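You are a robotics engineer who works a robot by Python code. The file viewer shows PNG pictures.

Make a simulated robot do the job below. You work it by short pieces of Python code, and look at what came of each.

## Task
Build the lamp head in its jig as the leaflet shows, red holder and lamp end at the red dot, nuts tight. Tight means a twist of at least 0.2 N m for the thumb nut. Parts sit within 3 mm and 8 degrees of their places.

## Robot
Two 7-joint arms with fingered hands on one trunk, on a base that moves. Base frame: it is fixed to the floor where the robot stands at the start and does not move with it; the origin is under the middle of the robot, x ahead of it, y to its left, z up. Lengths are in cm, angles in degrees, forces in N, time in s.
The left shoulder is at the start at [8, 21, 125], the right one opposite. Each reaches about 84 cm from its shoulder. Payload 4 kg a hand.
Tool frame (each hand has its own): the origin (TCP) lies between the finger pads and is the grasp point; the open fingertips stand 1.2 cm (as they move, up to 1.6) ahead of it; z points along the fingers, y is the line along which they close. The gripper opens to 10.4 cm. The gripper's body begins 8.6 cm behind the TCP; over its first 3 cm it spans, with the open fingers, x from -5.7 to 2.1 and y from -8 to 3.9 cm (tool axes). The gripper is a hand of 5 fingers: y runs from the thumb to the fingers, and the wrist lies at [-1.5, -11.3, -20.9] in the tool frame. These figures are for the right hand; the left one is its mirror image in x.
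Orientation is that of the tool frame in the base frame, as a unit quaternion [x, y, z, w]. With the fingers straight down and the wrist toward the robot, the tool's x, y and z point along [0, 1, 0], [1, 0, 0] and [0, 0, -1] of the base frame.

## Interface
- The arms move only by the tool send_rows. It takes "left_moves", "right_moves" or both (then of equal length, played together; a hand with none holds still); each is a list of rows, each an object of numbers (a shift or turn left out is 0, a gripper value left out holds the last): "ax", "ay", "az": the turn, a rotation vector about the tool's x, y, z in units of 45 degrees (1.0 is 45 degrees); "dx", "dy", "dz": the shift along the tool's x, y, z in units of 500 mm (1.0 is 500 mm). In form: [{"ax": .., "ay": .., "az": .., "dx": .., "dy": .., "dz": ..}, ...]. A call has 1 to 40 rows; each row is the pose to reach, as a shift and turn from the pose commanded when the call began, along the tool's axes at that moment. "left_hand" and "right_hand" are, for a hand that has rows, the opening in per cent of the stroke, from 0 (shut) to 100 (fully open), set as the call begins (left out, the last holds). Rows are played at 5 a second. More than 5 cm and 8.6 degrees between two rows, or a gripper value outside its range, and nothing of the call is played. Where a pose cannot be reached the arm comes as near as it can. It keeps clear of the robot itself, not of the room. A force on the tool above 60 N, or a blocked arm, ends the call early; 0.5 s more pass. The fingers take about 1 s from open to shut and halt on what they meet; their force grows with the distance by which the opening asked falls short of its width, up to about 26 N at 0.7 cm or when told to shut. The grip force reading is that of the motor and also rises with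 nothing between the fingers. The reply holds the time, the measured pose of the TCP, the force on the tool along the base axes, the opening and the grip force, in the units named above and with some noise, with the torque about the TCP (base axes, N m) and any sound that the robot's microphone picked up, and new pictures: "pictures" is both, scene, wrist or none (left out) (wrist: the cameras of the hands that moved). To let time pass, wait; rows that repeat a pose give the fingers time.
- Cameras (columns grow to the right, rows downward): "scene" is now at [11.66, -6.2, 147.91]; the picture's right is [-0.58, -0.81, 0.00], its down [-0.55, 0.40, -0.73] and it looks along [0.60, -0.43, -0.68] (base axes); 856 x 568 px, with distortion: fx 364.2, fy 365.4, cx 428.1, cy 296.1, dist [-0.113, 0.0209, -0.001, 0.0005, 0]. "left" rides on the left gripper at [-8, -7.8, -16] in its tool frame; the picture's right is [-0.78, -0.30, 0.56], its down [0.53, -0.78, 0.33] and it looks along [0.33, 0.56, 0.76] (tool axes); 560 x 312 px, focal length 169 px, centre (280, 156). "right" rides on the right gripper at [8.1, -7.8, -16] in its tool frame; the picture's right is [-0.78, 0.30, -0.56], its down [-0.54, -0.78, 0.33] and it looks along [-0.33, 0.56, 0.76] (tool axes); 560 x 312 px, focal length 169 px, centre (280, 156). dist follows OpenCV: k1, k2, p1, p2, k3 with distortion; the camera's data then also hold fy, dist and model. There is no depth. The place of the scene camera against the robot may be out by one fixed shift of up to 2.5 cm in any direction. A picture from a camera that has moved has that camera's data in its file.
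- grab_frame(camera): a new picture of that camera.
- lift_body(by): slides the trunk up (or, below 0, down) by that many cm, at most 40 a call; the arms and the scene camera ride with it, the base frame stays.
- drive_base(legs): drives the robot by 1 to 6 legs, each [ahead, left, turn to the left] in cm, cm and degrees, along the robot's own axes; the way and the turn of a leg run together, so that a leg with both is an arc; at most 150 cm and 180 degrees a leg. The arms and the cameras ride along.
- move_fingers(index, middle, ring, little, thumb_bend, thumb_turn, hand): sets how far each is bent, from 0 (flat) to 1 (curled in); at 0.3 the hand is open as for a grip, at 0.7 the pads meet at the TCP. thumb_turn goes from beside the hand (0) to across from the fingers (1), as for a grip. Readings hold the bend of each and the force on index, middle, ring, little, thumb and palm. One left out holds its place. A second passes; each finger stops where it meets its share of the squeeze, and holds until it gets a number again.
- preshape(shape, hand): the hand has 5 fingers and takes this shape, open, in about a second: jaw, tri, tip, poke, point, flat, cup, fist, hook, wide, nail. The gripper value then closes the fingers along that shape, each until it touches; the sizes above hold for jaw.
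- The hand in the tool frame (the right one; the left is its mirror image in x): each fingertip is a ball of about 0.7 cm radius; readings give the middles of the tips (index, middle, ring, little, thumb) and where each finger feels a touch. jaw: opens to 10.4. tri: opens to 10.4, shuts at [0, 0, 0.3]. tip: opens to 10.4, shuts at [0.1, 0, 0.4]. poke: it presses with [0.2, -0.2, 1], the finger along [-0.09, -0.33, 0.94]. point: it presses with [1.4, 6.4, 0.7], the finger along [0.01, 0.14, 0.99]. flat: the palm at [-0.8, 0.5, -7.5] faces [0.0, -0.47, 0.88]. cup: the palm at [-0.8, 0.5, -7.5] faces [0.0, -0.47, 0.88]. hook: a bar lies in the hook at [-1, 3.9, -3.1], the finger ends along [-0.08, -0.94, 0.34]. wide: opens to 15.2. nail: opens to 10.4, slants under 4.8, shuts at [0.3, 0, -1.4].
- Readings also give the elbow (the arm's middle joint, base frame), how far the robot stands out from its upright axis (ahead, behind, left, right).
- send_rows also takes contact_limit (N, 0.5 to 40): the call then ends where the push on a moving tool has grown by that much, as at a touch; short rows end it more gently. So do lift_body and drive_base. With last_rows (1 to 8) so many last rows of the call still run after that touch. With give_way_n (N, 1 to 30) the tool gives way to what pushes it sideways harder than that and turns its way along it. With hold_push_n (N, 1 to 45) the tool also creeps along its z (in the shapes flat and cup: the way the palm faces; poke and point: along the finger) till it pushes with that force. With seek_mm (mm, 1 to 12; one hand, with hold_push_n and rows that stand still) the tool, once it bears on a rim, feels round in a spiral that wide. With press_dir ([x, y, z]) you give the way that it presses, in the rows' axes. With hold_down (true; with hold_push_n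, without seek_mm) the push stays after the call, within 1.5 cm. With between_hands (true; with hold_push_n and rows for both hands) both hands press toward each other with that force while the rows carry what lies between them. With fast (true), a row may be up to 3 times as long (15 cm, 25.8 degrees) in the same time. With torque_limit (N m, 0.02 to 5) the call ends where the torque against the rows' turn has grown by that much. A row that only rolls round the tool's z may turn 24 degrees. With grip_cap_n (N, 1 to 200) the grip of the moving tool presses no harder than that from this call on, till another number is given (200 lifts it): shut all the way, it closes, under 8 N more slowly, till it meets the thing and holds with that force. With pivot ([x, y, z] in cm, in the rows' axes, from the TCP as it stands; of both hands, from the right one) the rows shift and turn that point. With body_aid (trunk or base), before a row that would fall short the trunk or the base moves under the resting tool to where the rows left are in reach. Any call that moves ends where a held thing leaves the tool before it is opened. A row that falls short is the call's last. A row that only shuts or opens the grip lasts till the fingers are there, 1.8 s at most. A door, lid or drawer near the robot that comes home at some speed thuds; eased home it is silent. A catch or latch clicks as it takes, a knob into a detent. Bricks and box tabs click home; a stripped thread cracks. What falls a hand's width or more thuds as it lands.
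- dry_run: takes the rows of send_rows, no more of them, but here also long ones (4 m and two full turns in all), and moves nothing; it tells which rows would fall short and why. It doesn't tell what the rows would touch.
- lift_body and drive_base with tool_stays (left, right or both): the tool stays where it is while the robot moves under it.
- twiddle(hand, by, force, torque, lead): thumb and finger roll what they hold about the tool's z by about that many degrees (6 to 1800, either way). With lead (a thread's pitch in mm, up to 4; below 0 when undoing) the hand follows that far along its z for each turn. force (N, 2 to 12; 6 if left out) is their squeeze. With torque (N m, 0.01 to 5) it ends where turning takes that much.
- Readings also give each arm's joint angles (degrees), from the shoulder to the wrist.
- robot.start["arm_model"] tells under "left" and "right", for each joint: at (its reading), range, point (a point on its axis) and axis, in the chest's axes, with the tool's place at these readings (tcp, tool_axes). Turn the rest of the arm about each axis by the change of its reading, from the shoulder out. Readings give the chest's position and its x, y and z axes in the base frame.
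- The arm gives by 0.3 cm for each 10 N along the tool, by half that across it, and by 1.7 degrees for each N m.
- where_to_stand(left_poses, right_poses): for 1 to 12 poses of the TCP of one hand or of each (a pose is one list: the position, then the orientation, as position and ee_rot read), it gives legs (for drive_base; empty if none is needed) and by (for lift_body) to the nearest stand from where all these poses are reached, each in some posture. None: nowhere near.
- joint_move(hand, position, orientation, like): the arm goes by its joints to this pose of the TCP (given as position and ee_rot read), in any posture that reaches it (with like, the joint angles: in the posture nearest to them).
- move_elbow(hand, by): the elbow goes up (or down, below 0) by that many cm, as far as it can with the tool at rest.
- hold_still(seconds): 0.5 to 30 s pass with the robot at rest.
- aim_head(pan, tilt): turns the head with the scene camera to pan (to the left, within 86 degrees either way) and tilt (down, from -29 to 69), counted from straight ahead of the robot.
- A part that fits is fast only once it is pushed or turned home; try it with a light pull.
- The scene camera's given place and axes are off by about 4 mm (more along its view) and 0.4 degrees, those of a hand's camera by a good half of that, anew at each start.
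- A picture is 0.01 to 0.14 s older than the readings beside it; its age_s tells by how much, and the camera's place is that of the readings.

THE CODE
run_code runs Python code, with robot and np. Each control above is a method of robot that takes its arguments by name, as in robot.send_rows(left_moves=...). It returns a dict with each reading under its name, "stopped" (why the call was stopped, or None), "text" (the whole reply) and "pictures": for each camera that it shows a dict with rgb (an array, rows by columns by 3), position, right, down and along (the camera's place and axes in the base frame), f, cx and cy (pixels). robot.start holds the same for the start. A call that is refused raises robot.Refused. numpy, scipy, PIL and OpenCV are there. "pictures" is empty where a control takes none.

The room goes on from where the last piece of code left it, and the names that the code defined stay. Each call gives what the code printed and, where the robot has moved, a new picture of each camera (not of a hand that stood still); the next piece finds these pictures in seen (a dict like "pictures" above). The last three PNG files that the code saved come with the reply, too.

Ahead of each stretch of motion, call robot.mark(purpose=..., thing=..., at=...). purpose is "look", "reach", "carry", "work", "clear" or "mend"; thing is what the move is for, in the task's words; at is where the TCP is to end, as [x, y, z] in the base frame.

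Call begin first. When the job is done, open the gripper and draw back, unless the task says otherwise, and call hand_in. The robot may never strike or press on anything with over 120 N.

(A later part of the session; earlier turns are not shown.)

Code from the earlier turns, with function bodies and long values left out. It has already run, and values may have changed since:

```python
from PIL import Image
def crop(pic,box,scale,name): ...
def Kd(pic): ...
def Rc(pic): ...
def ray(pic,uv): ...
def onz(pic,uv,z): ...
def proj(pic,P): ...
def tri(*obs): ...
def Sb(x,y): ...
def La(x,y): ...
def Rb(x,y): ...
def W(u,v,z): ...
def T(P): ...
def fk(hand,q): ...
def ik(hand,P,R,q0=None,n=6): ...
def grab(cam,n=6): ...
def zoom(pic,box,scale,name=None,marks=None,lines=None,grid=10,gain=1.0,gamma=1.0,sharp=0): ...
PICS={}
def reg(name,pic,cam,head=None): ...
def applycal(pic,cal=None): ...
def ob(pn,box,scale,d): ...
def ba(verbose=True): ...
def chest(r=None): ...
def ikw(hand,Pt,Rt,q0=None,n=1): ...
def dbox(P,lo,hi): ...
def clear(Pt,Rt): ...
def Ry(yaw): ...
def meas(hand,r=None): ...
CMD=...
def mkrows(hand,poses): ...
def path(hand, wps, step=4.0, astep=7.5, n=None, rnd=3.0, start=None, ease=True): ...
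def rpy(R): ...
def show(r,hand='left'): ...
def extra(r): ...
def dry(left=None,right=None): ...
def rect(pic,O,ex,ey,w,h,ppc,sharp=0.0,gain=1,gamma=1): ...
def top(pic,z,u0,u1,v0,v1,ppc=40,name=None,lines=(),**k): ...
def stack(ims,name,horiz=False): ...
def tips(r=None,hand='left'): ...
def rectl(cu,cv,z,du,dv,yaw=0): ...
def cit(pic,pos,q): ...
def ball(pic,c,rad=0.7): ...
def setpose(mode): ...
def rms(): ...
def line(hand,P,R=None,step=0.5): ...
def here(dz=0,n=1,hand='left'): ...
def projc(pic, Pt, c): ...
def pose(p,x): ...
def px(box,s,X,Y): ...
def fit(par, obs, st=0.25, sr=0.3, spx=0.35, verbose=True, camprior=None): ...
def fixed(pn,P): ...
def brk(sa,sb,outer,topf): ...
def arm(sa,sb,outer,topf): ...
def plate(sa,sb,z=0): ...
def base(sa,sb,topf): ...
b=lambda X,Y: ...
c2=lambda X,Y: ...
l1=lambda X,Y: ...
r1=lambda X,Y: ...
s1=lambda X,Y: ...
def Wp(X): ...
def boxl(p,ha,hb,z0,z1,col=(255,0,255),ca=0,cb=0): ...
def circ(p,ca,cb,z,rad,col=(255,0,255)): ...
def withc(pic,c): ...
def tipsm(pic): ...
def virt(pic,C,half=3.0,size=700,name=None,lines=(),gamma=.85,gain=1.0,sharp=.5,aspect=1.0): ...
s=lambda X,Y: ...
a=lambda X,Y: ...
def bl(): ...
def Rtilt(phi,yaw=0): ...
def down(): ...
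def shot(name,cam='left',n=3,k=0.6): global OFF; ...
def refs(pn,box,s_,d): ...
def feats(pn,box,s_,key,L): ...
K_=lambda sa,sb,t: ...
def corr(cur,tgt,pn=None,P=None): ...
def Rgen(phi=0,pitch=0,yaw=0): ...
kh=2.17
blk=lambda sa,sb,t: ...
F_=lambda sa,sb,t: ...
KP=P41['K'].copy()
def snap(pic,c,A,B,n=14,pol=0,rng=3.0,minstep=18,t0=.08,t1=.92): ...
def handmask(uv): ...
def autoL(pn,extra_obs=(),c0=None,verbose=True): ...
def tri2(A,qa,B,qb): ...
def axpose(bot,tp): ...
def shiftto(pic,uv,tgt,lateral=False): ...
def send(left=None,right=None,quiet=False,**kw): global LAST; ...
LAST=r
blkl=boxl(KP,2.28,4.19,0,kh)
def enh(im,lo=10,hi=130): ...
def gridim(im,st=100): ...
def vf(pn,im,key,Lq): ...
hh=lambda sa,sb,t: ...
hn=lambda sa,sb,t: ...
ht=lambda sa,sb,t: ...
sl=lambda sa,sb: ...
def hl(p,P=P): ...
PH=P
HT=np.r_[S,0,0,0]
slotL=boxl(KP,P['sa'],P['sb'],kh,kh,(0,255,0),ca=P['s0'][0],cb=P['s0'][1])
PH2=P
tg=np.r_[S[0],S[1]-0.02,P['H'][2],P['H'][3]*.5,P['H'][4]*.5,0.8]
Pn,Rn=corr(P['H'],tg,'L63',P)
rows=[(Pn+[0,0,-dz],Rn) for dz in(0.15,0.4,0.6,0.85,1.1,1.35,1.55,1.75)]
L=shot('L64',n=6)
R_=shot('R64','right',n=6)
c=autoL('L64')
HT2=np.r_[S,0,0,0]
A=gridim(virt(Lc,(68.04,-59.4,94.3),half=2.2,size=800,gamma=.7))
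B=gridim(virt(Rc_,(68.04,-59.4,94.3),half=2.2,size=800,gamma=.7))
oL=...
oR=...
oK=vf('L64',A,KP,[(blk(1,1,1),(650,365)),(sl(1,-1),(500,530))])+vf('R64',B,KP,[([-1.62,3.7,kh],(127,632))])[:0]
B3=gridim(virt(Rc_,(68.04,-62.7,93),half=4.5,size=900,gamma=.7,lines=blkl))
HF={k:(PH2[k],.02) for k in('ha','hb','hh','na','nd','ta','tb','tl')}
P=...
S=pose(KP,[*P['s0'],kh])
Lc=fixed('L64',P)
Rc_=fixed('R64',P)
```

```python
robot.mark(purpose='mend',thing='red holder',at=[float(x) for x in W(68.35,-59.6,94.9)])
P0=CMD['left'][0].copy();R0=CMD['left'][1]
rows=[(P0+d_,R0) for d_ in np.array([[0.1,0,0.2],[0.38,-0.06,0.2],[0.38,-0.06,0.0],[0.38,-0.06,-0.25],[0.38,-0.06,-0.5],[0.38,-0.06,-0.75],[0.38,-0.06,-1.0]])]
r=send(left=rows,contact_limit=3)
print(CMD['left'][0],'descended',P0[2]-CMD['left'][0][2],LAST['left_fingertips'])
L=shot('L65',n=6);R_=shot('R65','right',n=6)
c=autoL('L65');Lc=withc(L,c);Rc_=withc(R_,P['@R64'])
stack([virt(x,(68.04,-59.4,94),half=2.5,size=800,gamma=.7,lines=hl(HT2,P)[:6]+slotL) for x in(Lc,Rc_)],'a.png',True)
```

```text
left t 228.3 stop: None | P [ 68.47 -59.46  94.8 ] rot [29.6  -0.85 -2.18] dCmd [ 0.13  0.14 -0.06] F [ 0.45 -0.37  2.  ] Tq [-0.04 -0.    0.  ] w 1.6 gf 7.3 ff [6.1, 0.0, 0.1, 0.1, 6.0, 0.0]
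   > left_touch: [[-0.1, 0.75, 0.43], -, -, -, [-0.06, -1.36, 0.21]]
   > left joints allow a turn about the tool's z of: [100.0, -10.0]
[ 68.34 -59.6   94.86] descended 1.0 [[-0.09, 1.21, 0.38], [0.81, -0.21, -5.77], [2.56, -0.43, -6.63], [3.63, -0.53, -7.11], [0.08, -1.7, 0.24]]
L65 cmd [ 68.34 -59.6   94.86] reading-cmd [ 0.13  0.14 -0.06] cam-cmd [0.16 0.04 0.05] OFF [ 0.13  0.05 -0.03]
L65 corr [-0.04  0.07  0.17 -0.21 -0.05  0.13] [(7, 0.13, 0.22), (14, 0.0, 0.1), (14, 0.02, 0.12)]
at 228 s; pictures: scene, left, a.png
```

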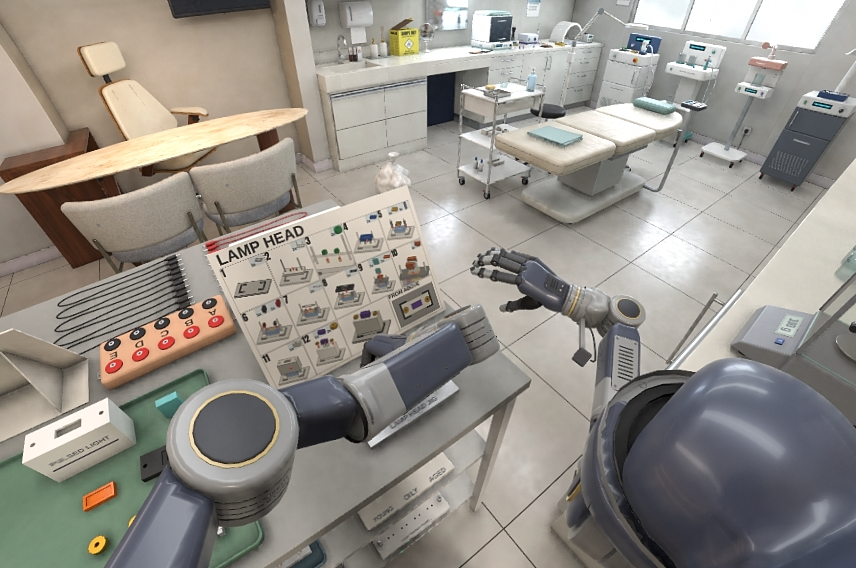

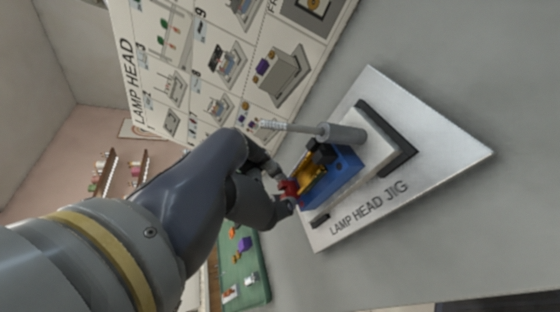

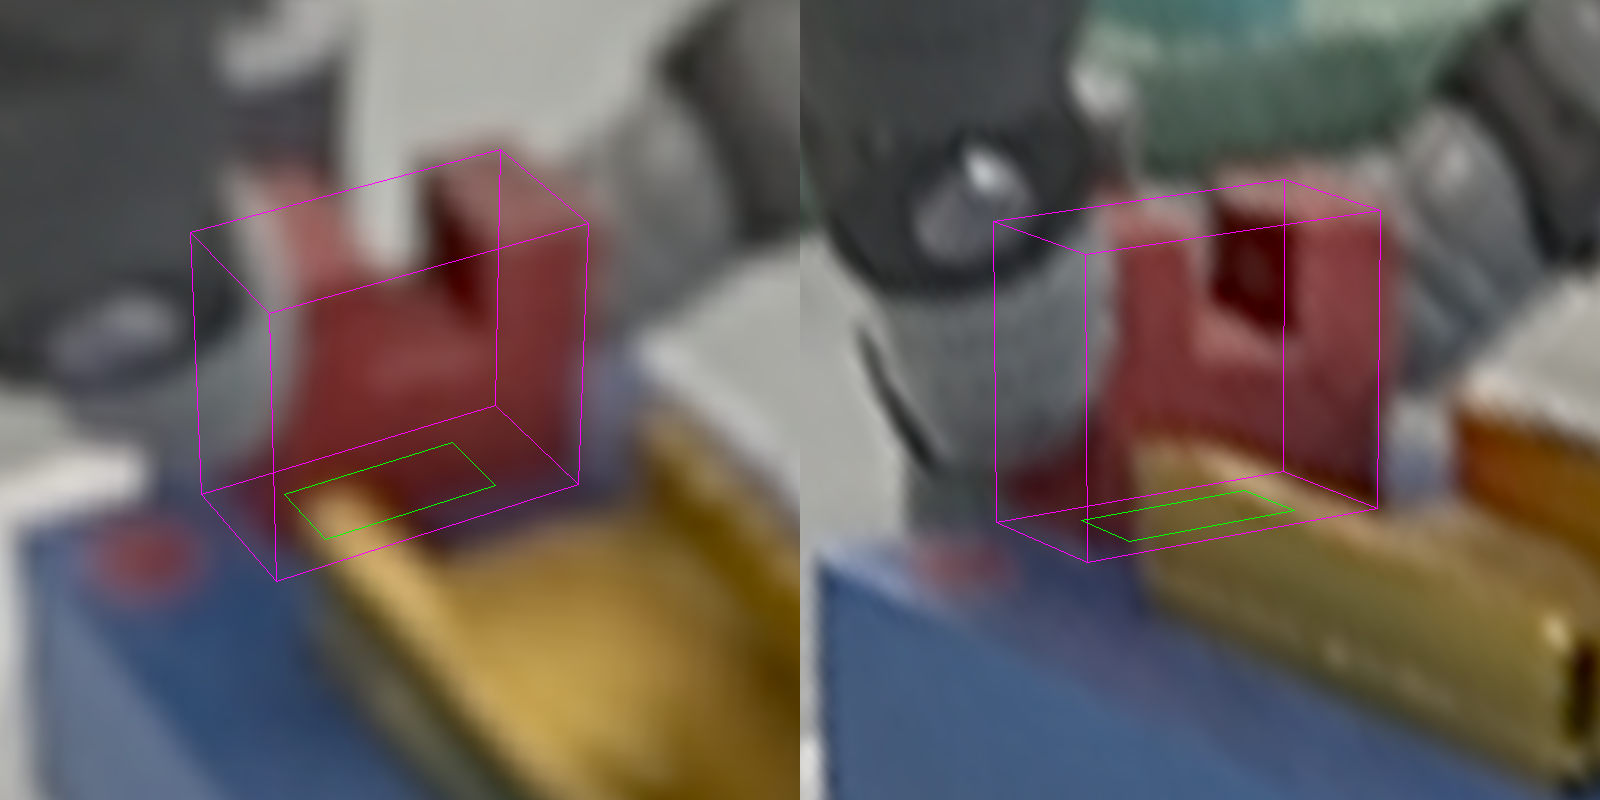

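```python
cands=[]
for k,p_ in PICS.items():
    if k.startswith('_'): continue
    try: q=proj(p_,W(63,-23,89.5))[0]
    except Exception: continue
    dvec=W(63,-23,89.5)-p_['position'];h_,w_=p_['rgb'].shape[:2]
    if dvec@np.array(p_['along'])>0 and 10<q[0]<w_-10 and 10<q[1]<h_-10: cands.append((k,round(float(np.linalg.norm(dvec))),np.round(q),np.round(T(p_['position']))))
for x in cands: print(x)
```

```text
('S0', 81, array([464., 326.]), array([ 13.,  -1., 149.]))
('L0', 57, array([526., 114.]), array([ 44.,   1., 137.]))
('R0', 54, array([222., 147.]), array([ 39., -30., 137.]))
('S1', 70, array([194., 546.]), array([ 34., -45., 149.]))
('L1', 57, array([292., 277.]), array([ 64., -54., 137.]))
('S2', 70, array([195., 545.]), array([ 34., -44., 149.]))
('S8', 70, array([195., 546.]), array([ 34., -45., 149.]))
('S11', 70, array([196., 546.]), array([ 34., -45., 149.]))
('L26', 53, array([230., 283.]), array([ 61., -75., 103.]))
('L27', 53, array([227., 283.]), array([ 60., -75., 103.]))
('L28', 53, array([227., 283.]), array([ 60., -75., 102.]))
('S34', 71, array([198., 547.]), array([ 34., -44., 150.]))
('L36', 26, array([407., 278.]), array([ 67., -26., 115.]))
('S36', 71, array([199., 547.]), array([ 34., -44., 150.]))
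('L40', 32, array([219., 283.]), array([ 60., -48., 109.]))
('L46', 53, array([213., 287.]), array([ 60., -65., 121.]))
('L47', 51, array([200., 293.]), array([ 60., -65., 119.]))
('L50', 62, array([187., 298.]), array([ 60., -76., 121.]))
('L51', 62, array([176., 301.]), array([ 60., -77., 121.]))
('L52', 62, array([176., 302.]), array([ 60., -77., 121.]))
('L63', 54, array([255., 274.]), array([ 60., -75., 106.]))
('L64', 54, array([253., 281.]), array([ 60., -74., 106.]))
('L65', 53, array([250., 284.]), array([ 60., -74., 105.]))
at 228 s; pictures: none, as the robot has not moved
```

```python
S65=shot('S65','scene',n=6)
ims=[top(PICS[k],89.6,58,68,-30,-16,55) for k in('L36','S36','S65')]
ims.append(virt(PICS['L40'],(63,-23,89.5),half=5,size=550,aspect=1.4))
o=Image.new('RGB',(1540,1100))
for i,im in enumerate(ims): o.paste(im,((i%2)*770,(i//2)*550))
o.save('a.png')
zoom(PICS['L60'],(80,0,380,200),5,'b.png')
```

```text
at 228 s; pictures: a.png, b.png
```

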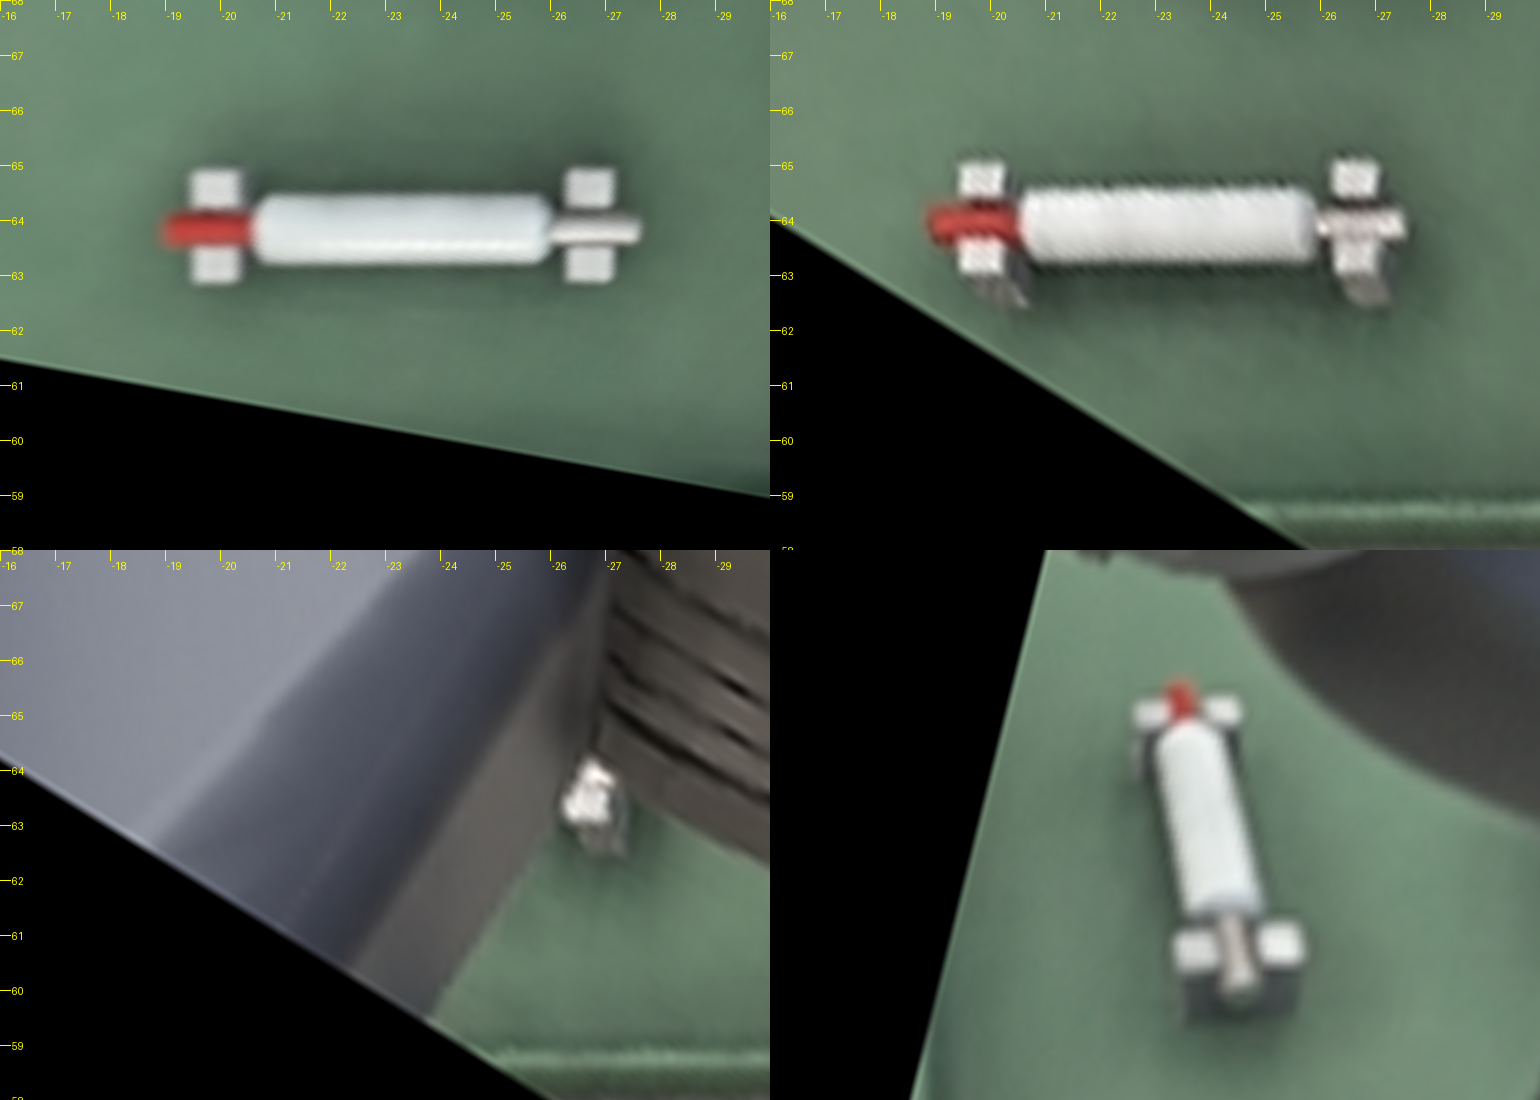

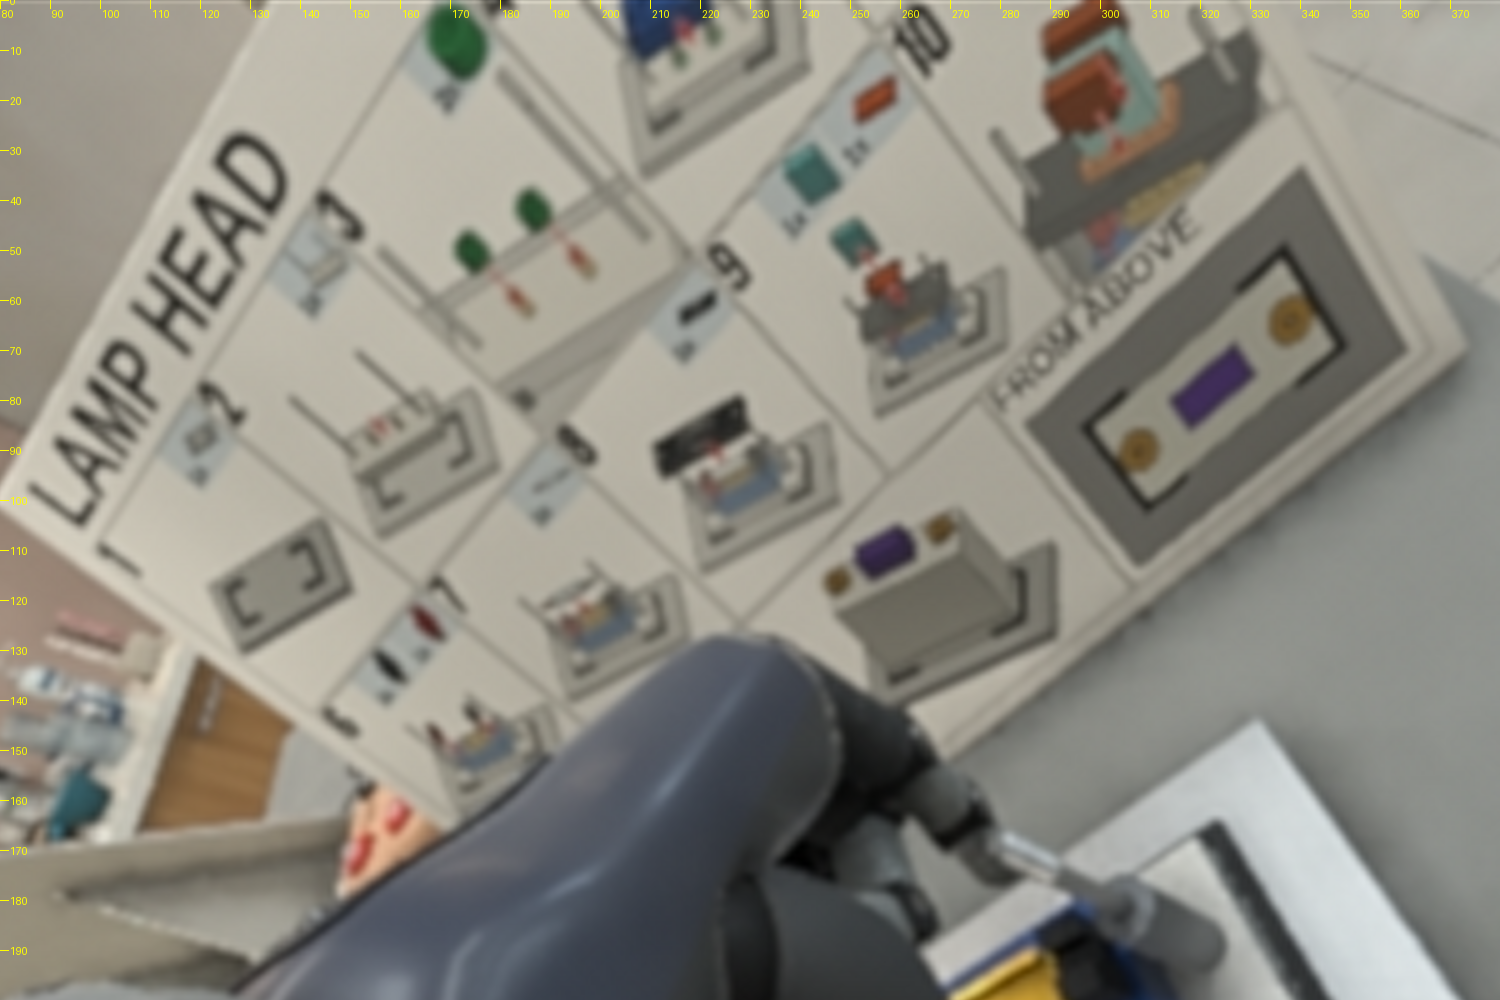

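```python
ims={k:gridim(virt(PICS[k],(63.85,-23.3,89.7),half=(5 if k in('L36','S36') else 3.5),size=700,gamma=.9)) for k in('L36','S36','L40','L65')}
o=Image.new('RGB',(1400,1400))
for i,im in enumerate(ims.values()): o.paste(im,((i%2)*700,(i//2)*700))
o.save('a.png')
```

```text
at 228 s; pictures: a.png
```

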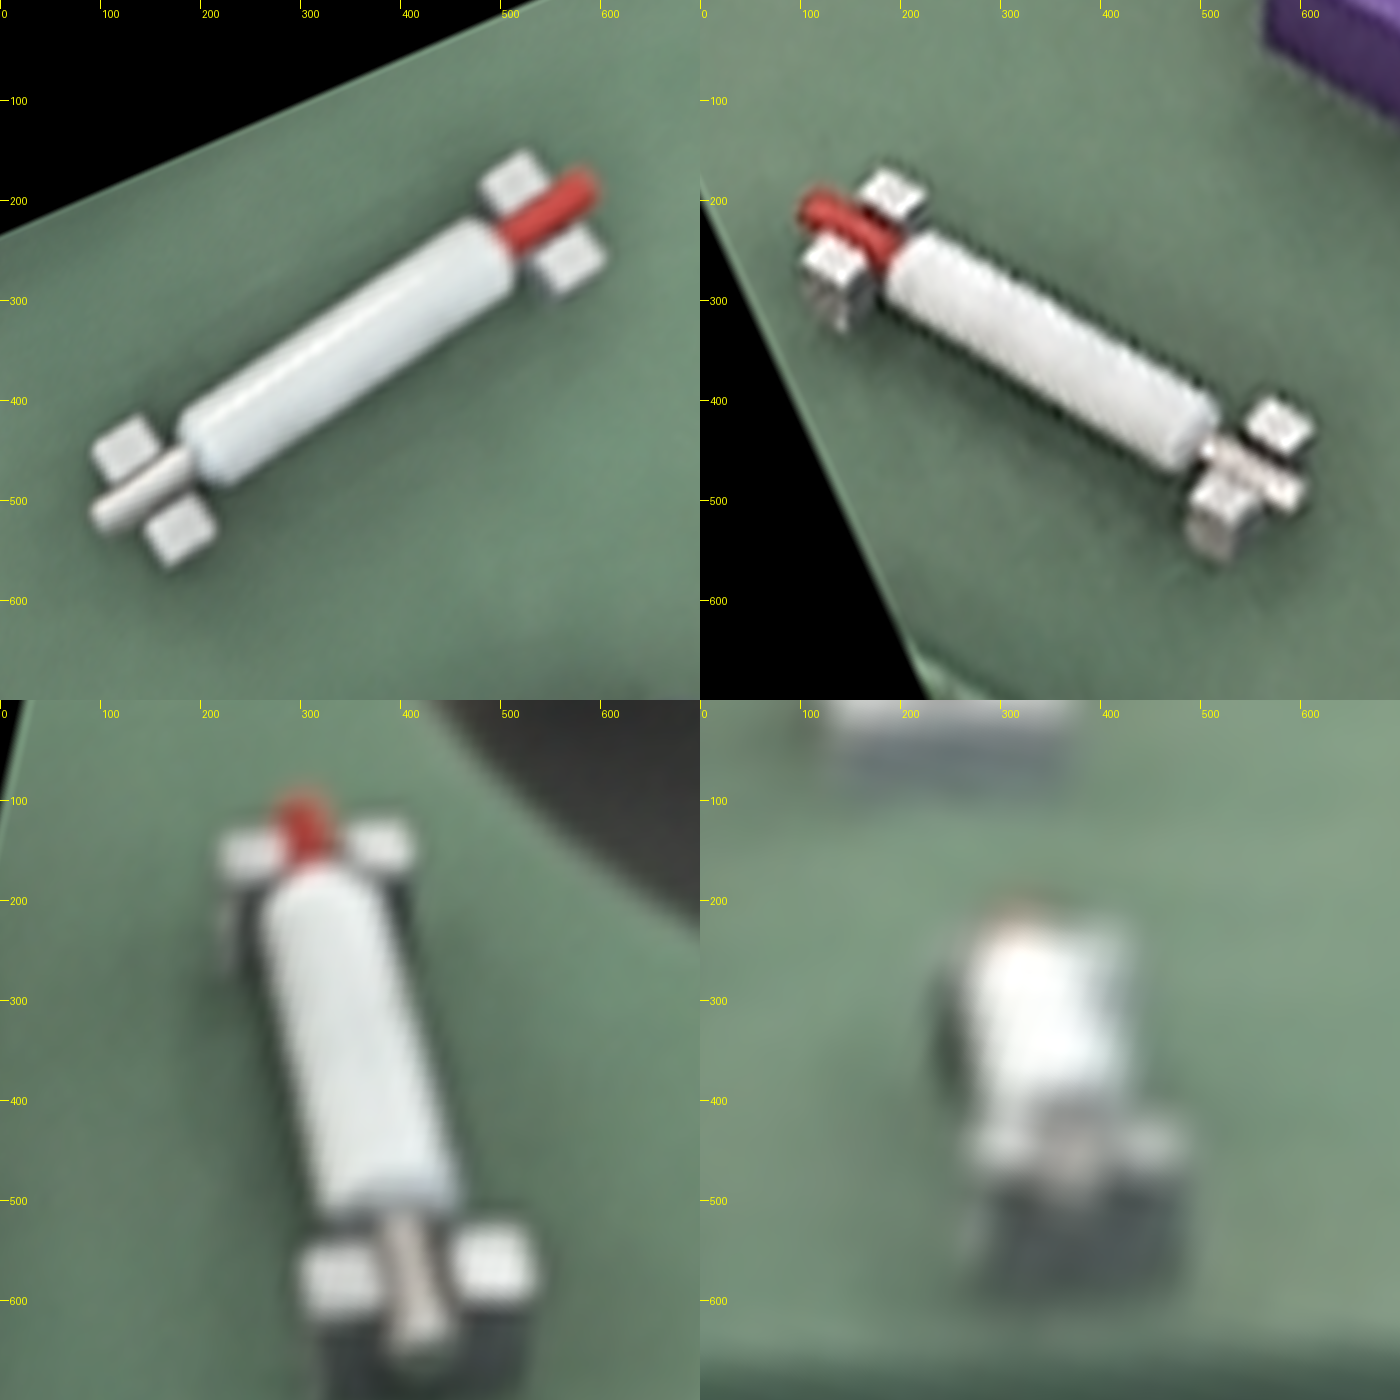

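```python
pts={'crLF':{'L36':(516,184),'S36':(134,260),'L40':(250,155)},'crLB':{'L36':(568,260),'S36':(192,194),'L40':(382,145)},
'crRF':{'L36':(126,450),'S36':(522,497),'L40':(342,578),'L65':(305,440)},'crRB':{'L36':(180,530),'S36':(580,425),'L40':(492,562),'L65':(448,440)},
'endR':{'L36':(97,520),'S36':(600,498),'L40':(425,652)},'endL':{'L36':(590,183),'S36':(107,200),'L40':(303,112)}}
for k,dd in pts.items():
    Q,e=tri(*[(PICS[pn],ims[pn].back(*q)) for pn,q in dd.items()]);print(k,T(Q),e)
o_,v_=ray(PICS['L65'],ims['L65'].back(385,595));
for zz in(88.49,88.7): print(T(o_+v_*(zz-o_[2])/v_[2]))
```

```text
crLF [ 63.24 -19.94  89.82] [0.02, 0.02, 0.01]
crLB [ 64.62 -19.99  89.86] [0.04, 0.04, 0.06]
crRF [ 63.23 -26.72  89.82] [0.01, 0.02, 0.06, 0.06]
crRB [ 64.61 -26.73  89.83] [0.01, 0.04, 0.06, 0.09]
endR [ 63.87 -27.61  89.68] [0.07, 0.06, 0.06]
endL [ 63.87 -19.02  89.72] [0.06, 0.06, 0.07]
[ 63.88 -27.3   88.49]
[ 63.83 -27.91  88.7 ]
at 228 s; pictures: none, as the robot has not moved
```

```python
robot.mark(purpose='clear',thing='red holder',at=[float(x) for x in W(68.2,-60.3,105)])
P0=CMD['left'][0].copy();R0=CMD['left'][1]
r=send(left=[(P0+[0,0,dz],R0) for dz in(0.0,0.03,0.1)],left_hand=32,quiet=True);print(r['stopped'],r['left_grip_width'])
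robot.mark(purpose='reach',thing='lamp',at=[float(x) for x in W(63.95,-23.4,90.1)])
rows=path('left',[((68.2,-60.0,99),None),((68.0,-60.3,104.5),None),((66,-48,104.5),Rtilt(18)),((64,-25,98),Ry(0)),((63.95,-23.4,92.3),None)],step=4.3,rnd=2.5)
d=robot.dry_run(left_moves=mkrows('left',rows))['text'];print(len(rows),d[:100])
if d.startswith('every') and not r['stopped']:
    r=send(left=rows)
    L=shot('L66',n=6);R_=shot('R66','right',n=6);Rc_=withc(R_,PH2['@R63'])
    def lampl(p,col=(255,0,255)):
        out=[(Wp([pose(p,[0,-4.33,0]),pose(p,[0,4.33,0])]),col)]
        for b_,rad in((-4.33,.28),(-2.7,.62),(2.7,.62),(4.33,.28)):
            out.append((Wp([pose(p,[rad*np.cos(t),b_,rad*np.sin(t)]) for t in np.linspace(0,2*np.pi,25)]),col))
        return out
    A=gridim(virt(L,(63.88,-23.3,89.7),half=5,size=800,lines=lampl(np.array([63.88,-23.32,89.68,0,0,0]))+[(ball(L,W(*t)),(0,255,255)) for t in tipsm(L)[[0,4]]]))
    B=gridim(virt(Rc_,(68.04,-62.7,94),half=4.5,size=800,gamma=.7,lines=hl(HT2,P)[:6]+hl(HT,P)[:6]))
    stack([A,B],'a.png',True);print(tipsm(L))
```

```text
None 3.42
14 every row is in reach
left fingertips at the last pose, as now bent (base frame): [[54.6, -44.4, 91.
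left t 233.3 stop: None | P [ 63.77 -23.39  92.33] rot [ 0.31 -0.36  0.  ] dCmd [-0.18  0.01  0.03] F [ 0.45 -0.37 -0.4 ] Tq [-0.01 -0.01  0.03] w 3.42 gf 0.0 ff [0.0, 0.1, 0.0, 0.1, 0.0, 0.0]
   > left joints allow a turn about the tool's z of: [30.0, -100.0]
L66 cmd [ 63.95 -23.4   92.3 ] reading-cmd [-0.18  0.01  0.03] cam-cmd [-0.03 -0.06 -0.11] OFF [-0.01  0.   -0.04]
[[ 66.38 -23.38  91.9 ]
 [ 63.49 -22.54  96.94]
 [ 63.22 -20.93  97.78]
 [ 63.11 -19.84  98.51]
 [ 61.53 -23.42  91.99]]
at 233 s; pictures: scene, left, a.png
```

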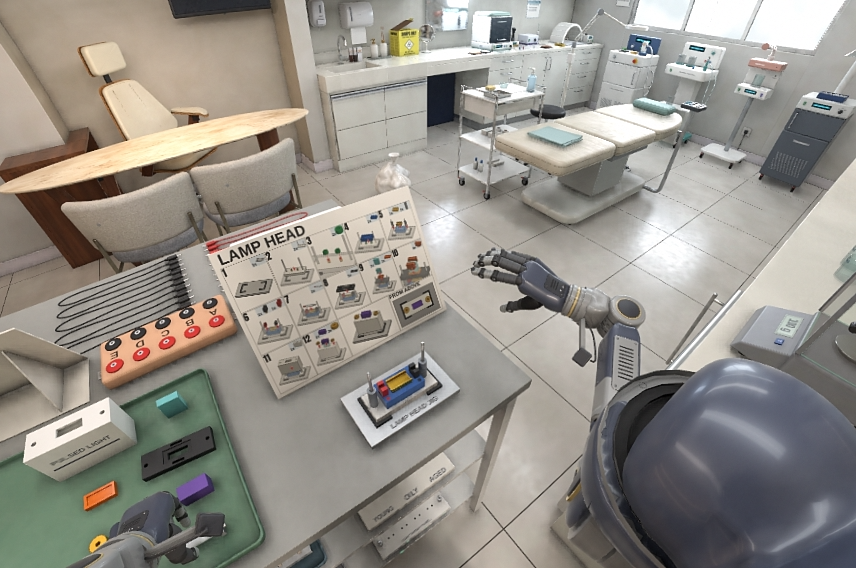

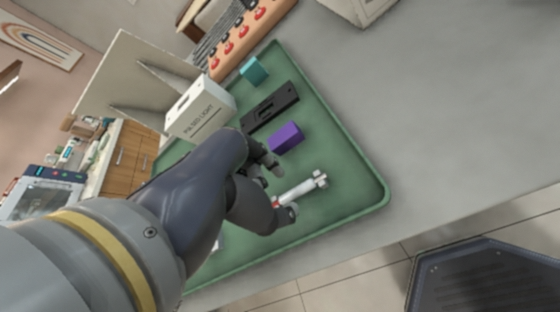

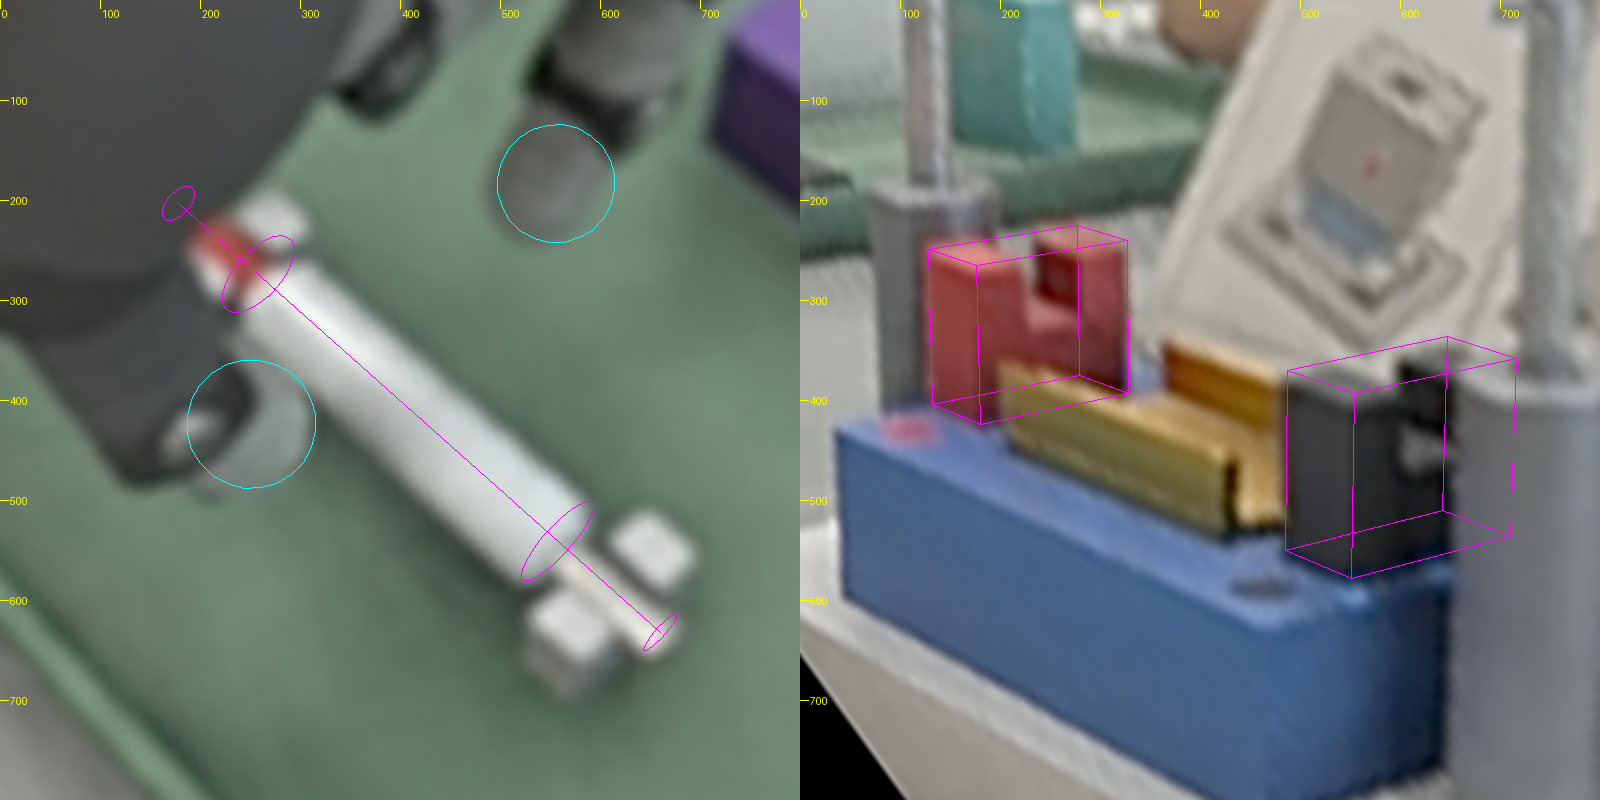

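```python
r=send(left=line('left',(64.0,-23.4,90.05),step=0.8),contact_limit=3)
if not r['stopped']:
    r=send(left=here(0,4),left_hand=0,grip_cap_n=5)
    print(tips())
    L=shot('L67',n=4);A=gridim(virt(L,(63.88,-23.3,89.7),half=5,size=800,lines=lampl(np.array([63.88,-23.32,89.68,0,0,0]))));A.save('a.png')
```

```text
left t 235.3 stop: None | P [ 64.08 -23.37  90.07] rot [ 0.31 -0.36  0.  ] dCmd [0.08 0.03 0.02] F [ 0.1  -0.28 -0.9 ] Tq [ 0.02 -0.02 -0.04] w 3.42 gf 0.1 ff [0.0, 0.1, 0.0, 0.0, 0.1, 0.0]
   > left joints allow a turn about the tool's z of: [40.0, -100.0]
left t 237.4 stop: None | P [ 64.15 -23.38  90.  ] rot [ 0.31 -0.36  0.07] dCmd [ 0.15  0.02 -0.05] F [ 0.89 -0.42  0.3 ] Tq [0.01 0.   0.03] w 0.77 gf 4.8 ff [5.7, 0.0, 0.0, 0.0, 4.9, 0.0]
   > left_mean force: [0.39, -0.09, 0.02]
   > left_touch: [[-0.22, 0.4, 0.41], -, -, -, [-0.02, -0.73, 0.32]]
   > right_mean force: [-0.05, 0.08, -0.07]
   > left joints allow a turn about the tool's z of: [40.0, -100.0]
[[ 65.08 -23.57  89.56]
 [ 63.8  -22.57  95.33]
 [ 63.44 -20.87  96.19]
 [ 63.32 -19.78  96.76]
 [ 62.8  -23.39  89.69]]
L67 cmd [ 64.   -23.4   90.05] reading-cmd [ 0.15  0.02 -0.05] cam-cmd [ 0.07  0.   -0.05] OFF [ 0.06  0.01 -0.04]
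at 237 s; pictures: scene, left, a.png
```

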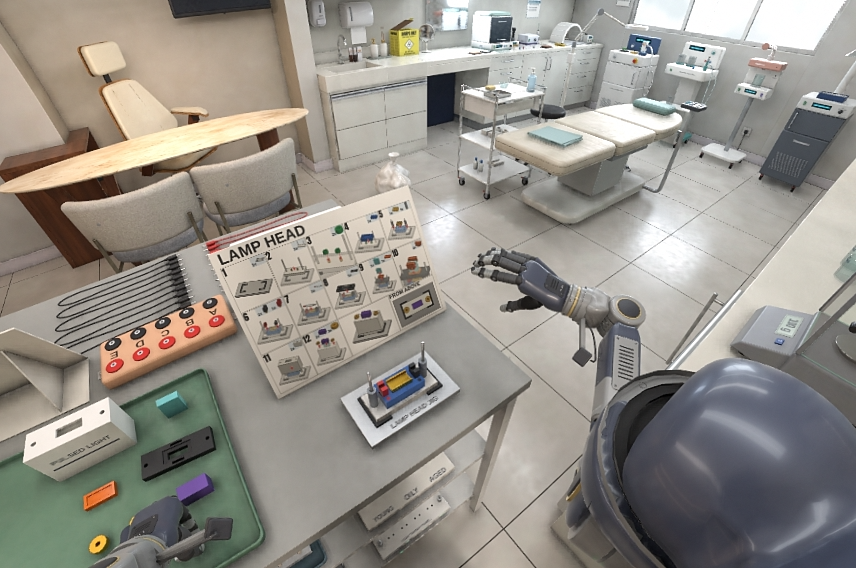

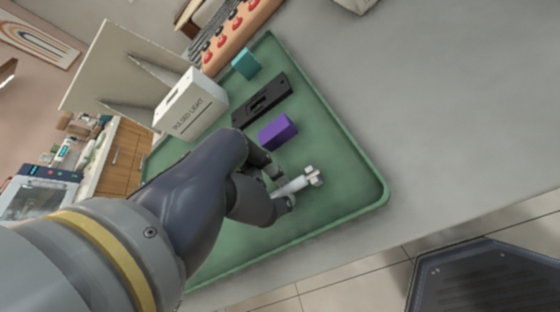

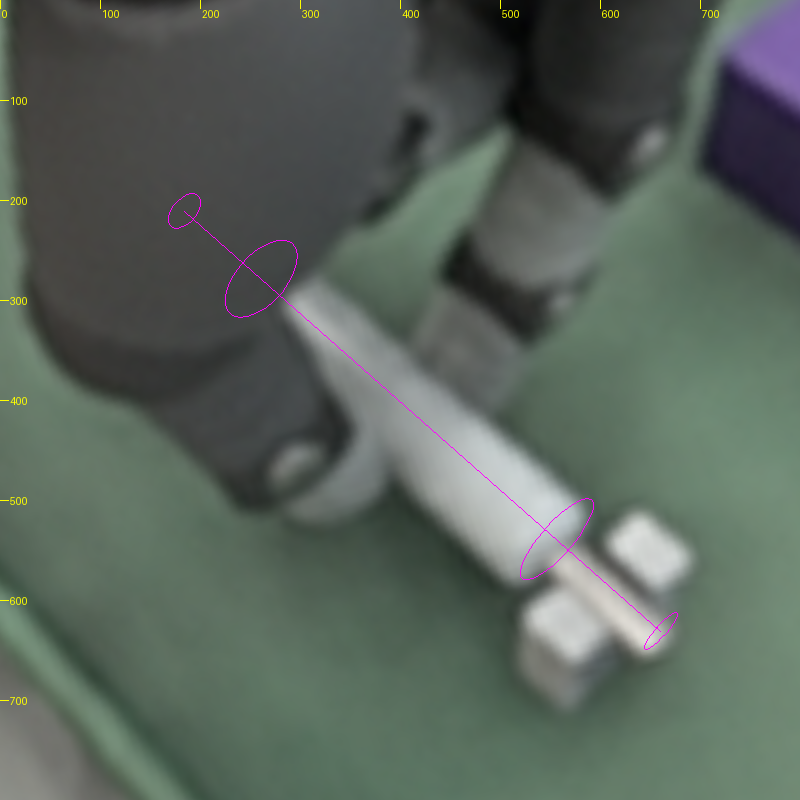

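```python
robot.mark(purpose='carry',thing='lamp',at=[float(x) for x in W(68.1,-62.8,95.1)])
r=send(left=line('left',CMD['left'][0]+[0,0,1.8],step=0.6),contact_limit=6)
L=shot('L68',n=4);S68=shot('S68','scene',n=4);lp=np.array([63.88,-23.32,91.48,0,0,0])
A=gridim(virt(L,lp[:3],half=5,size=800,lines=lampl(lp)));B=gridim(virt(Rc_ if False else withc(shot('R68','right',n=4),PH2['@R63']),lp[:3],half=5,size=800,lines=lampl(lp)));stack([A,B],'a.png',True)
```

```text
left t 238.4 stop: None | P [ 64.09 -23.3   91.87] rot [ 0.31 -0.36  0.  ] dCmd [0.09 0.1  0.02] F [-0.22 -0.29 -0.6 ] Tq [-0.01 -0.    0.03] w 0.77 gf 5.2 ff [5.4, 0.0, 0.0, 0.1, 5.4, 0.1]
   > left_touch: [[-0.09, 0.31, 0.39], -, -, -, [-0.04, -0.78, 0.28]]
   > left joints allow a turn about the tool's z of: [30.0, -100.0]
L68 cmd [ 64.   -23.4   91.85] reading-cmd [0.09 0.1  0.02] cam-cmd [ 0.04 -0.03  0.04] OFF [0.06 0.02 0.  ]
at 238 s; pictures: scene, left, a.png
```

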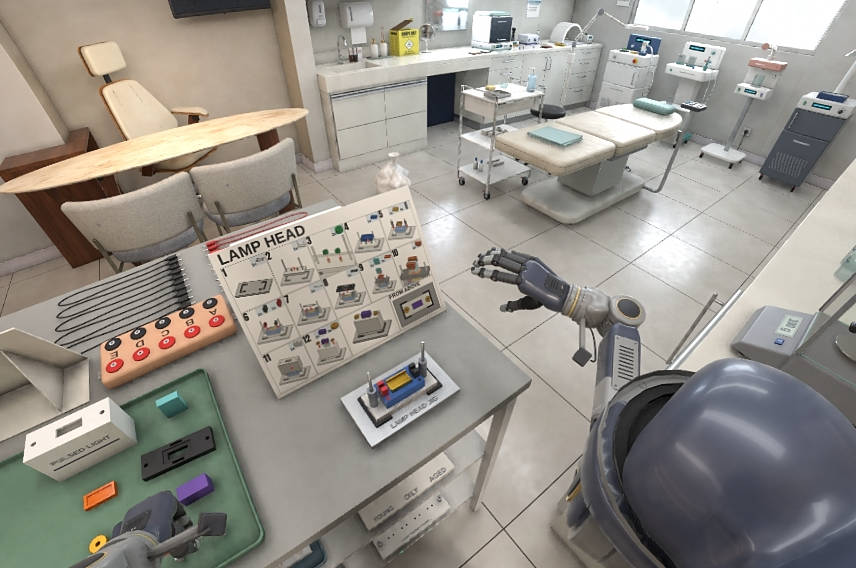

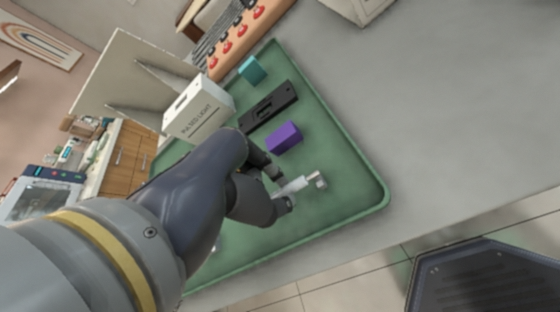

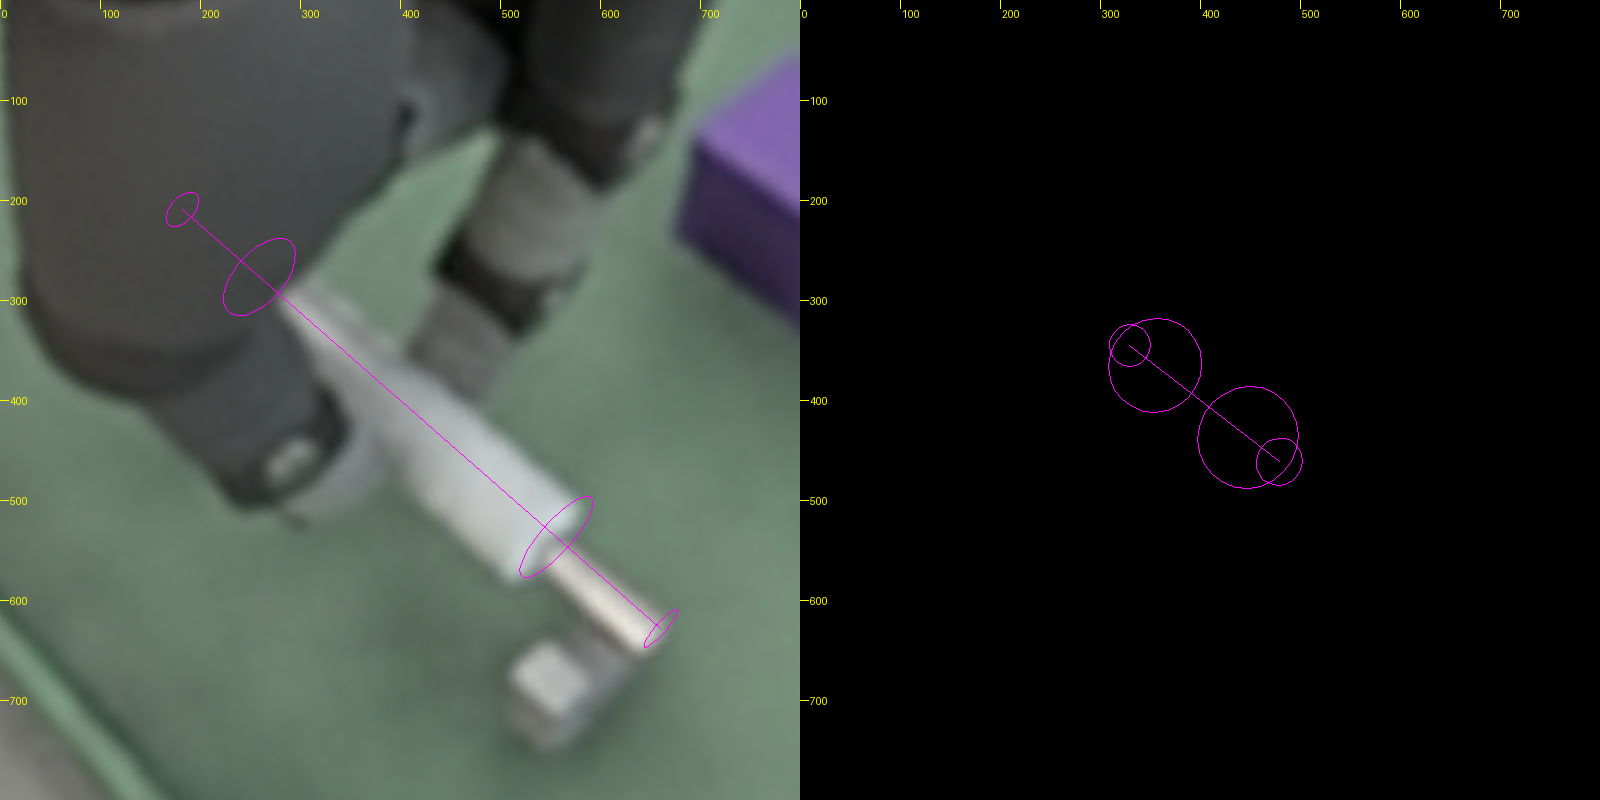

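```python
rows=path('left',[((64.3,-25,97),None),((66.5,-48,104.3),None),((68.2,-62.9,104.8),None),((68.2,-62.86,101),None),((68.2,-62.86,96.7),None)],step=3.6,rnd=2.0)
for p_,_ in rows[-7:]: print(p_)
d=robot.dry_run(left_moves=mkrows('left',rows))['text'];print(len(rows),d[:30])
```

```text
[ 66.98 -52.24 104.44]
[ 67.38 -55.75 104.56]
[ 67.78 -59.26 104.68]
[ 68.16 -62.56 104.06]
[ 68.2  -62.86 100.59]
[ 68.2  -62.86  97.94]
[ 68.2  -62.86  96.7 ]
16 every row is in reach
left fin
at 238 s; pictures: scene
```

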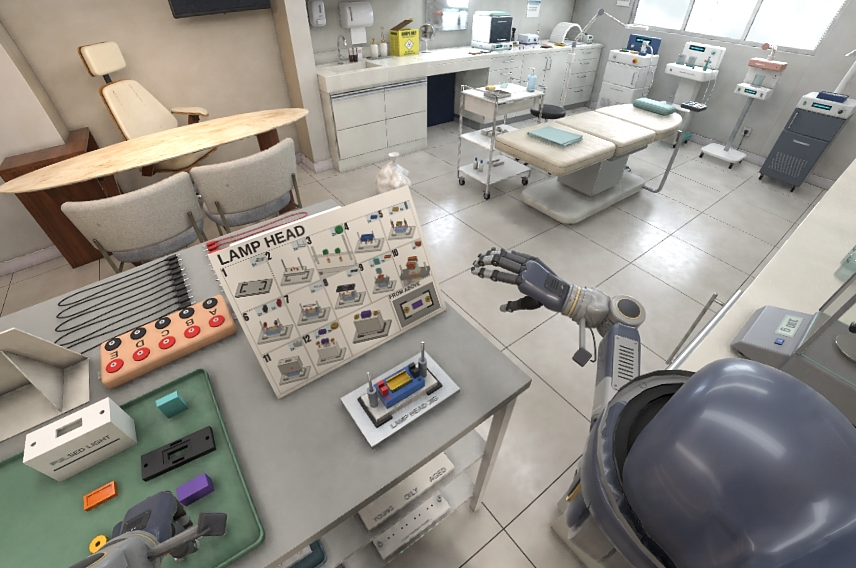

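```python
R0=CMD['left'][1]
rows=rows[:-4]+[(np.array(p_),R0) for p_ in[(68.1,-61.9,104.6),(68.2,-62.9,103.9),(68.2,-62.9,102.4),(68.2,-62.87,100.2),(68.2,-62.86,98),(68.2,-62.86,96.7)]]
r=send(left=rows)
L=shot('L69',n=8);R_=shot('R69','right',n=8)
c=autoL('L69');Lc=withc(L,c);Rc_=withc(R_,PH2['@R63'])
lp=np.array([68.08,-62.68,96.4,0,0,0])
A=gridim(virt(Lc,(68.05,-62.7,95.5),half=5,size=900,gamma=.8,lines=lampl(lp)+hl(HT,PH)[:6]));B=gridim(virt(Rc_,(68.05,-62.7,95.5),half=4.5,size=900,gamma=.8,lines=lampl(lp)+hl(HT2,PH)[:6]+hl(HT,PH)[:6]))
A.save('a.png');B.save('b.png')
```

```text
left t 242.9 stop: None | P [ 68.38 -62.88  96.71] rot [-0.04 -0.25  0.32] dCmd [ 0.18 -0.02  0.01] F [-0.58 -1.06 -0.1 ] Tq [-0.02  0.02 -0.01] w 0.7 gf 4.8 ff [5.3, 0.0, 0.1, 0.0, 5.2, 0.0]
   > left_touch: [[-0.11, 0.3, 0.39], -, -, -, [0.01, -0.78, 0.3]]
   > left joints allow a turn about the tool's z of: [130.0, -50.0]
L69 cmd [ 68.2  -62.86  96.7 ] reading-cmd [ 0.18 -0.02  0.01] cam-cmd [ 0.16 -0.06 -0.06] OFF [ 0.13 -0.02 -0.01]
L69 corr [-0.07  0.08  0.15  0.08 -0.06  0.15] [(8, -0.04, 0.11), (14, 0.01, 0.03), (11, -0.02, 0.12)]
at 243 s; pictures: scene, left, a.png, b.png
```

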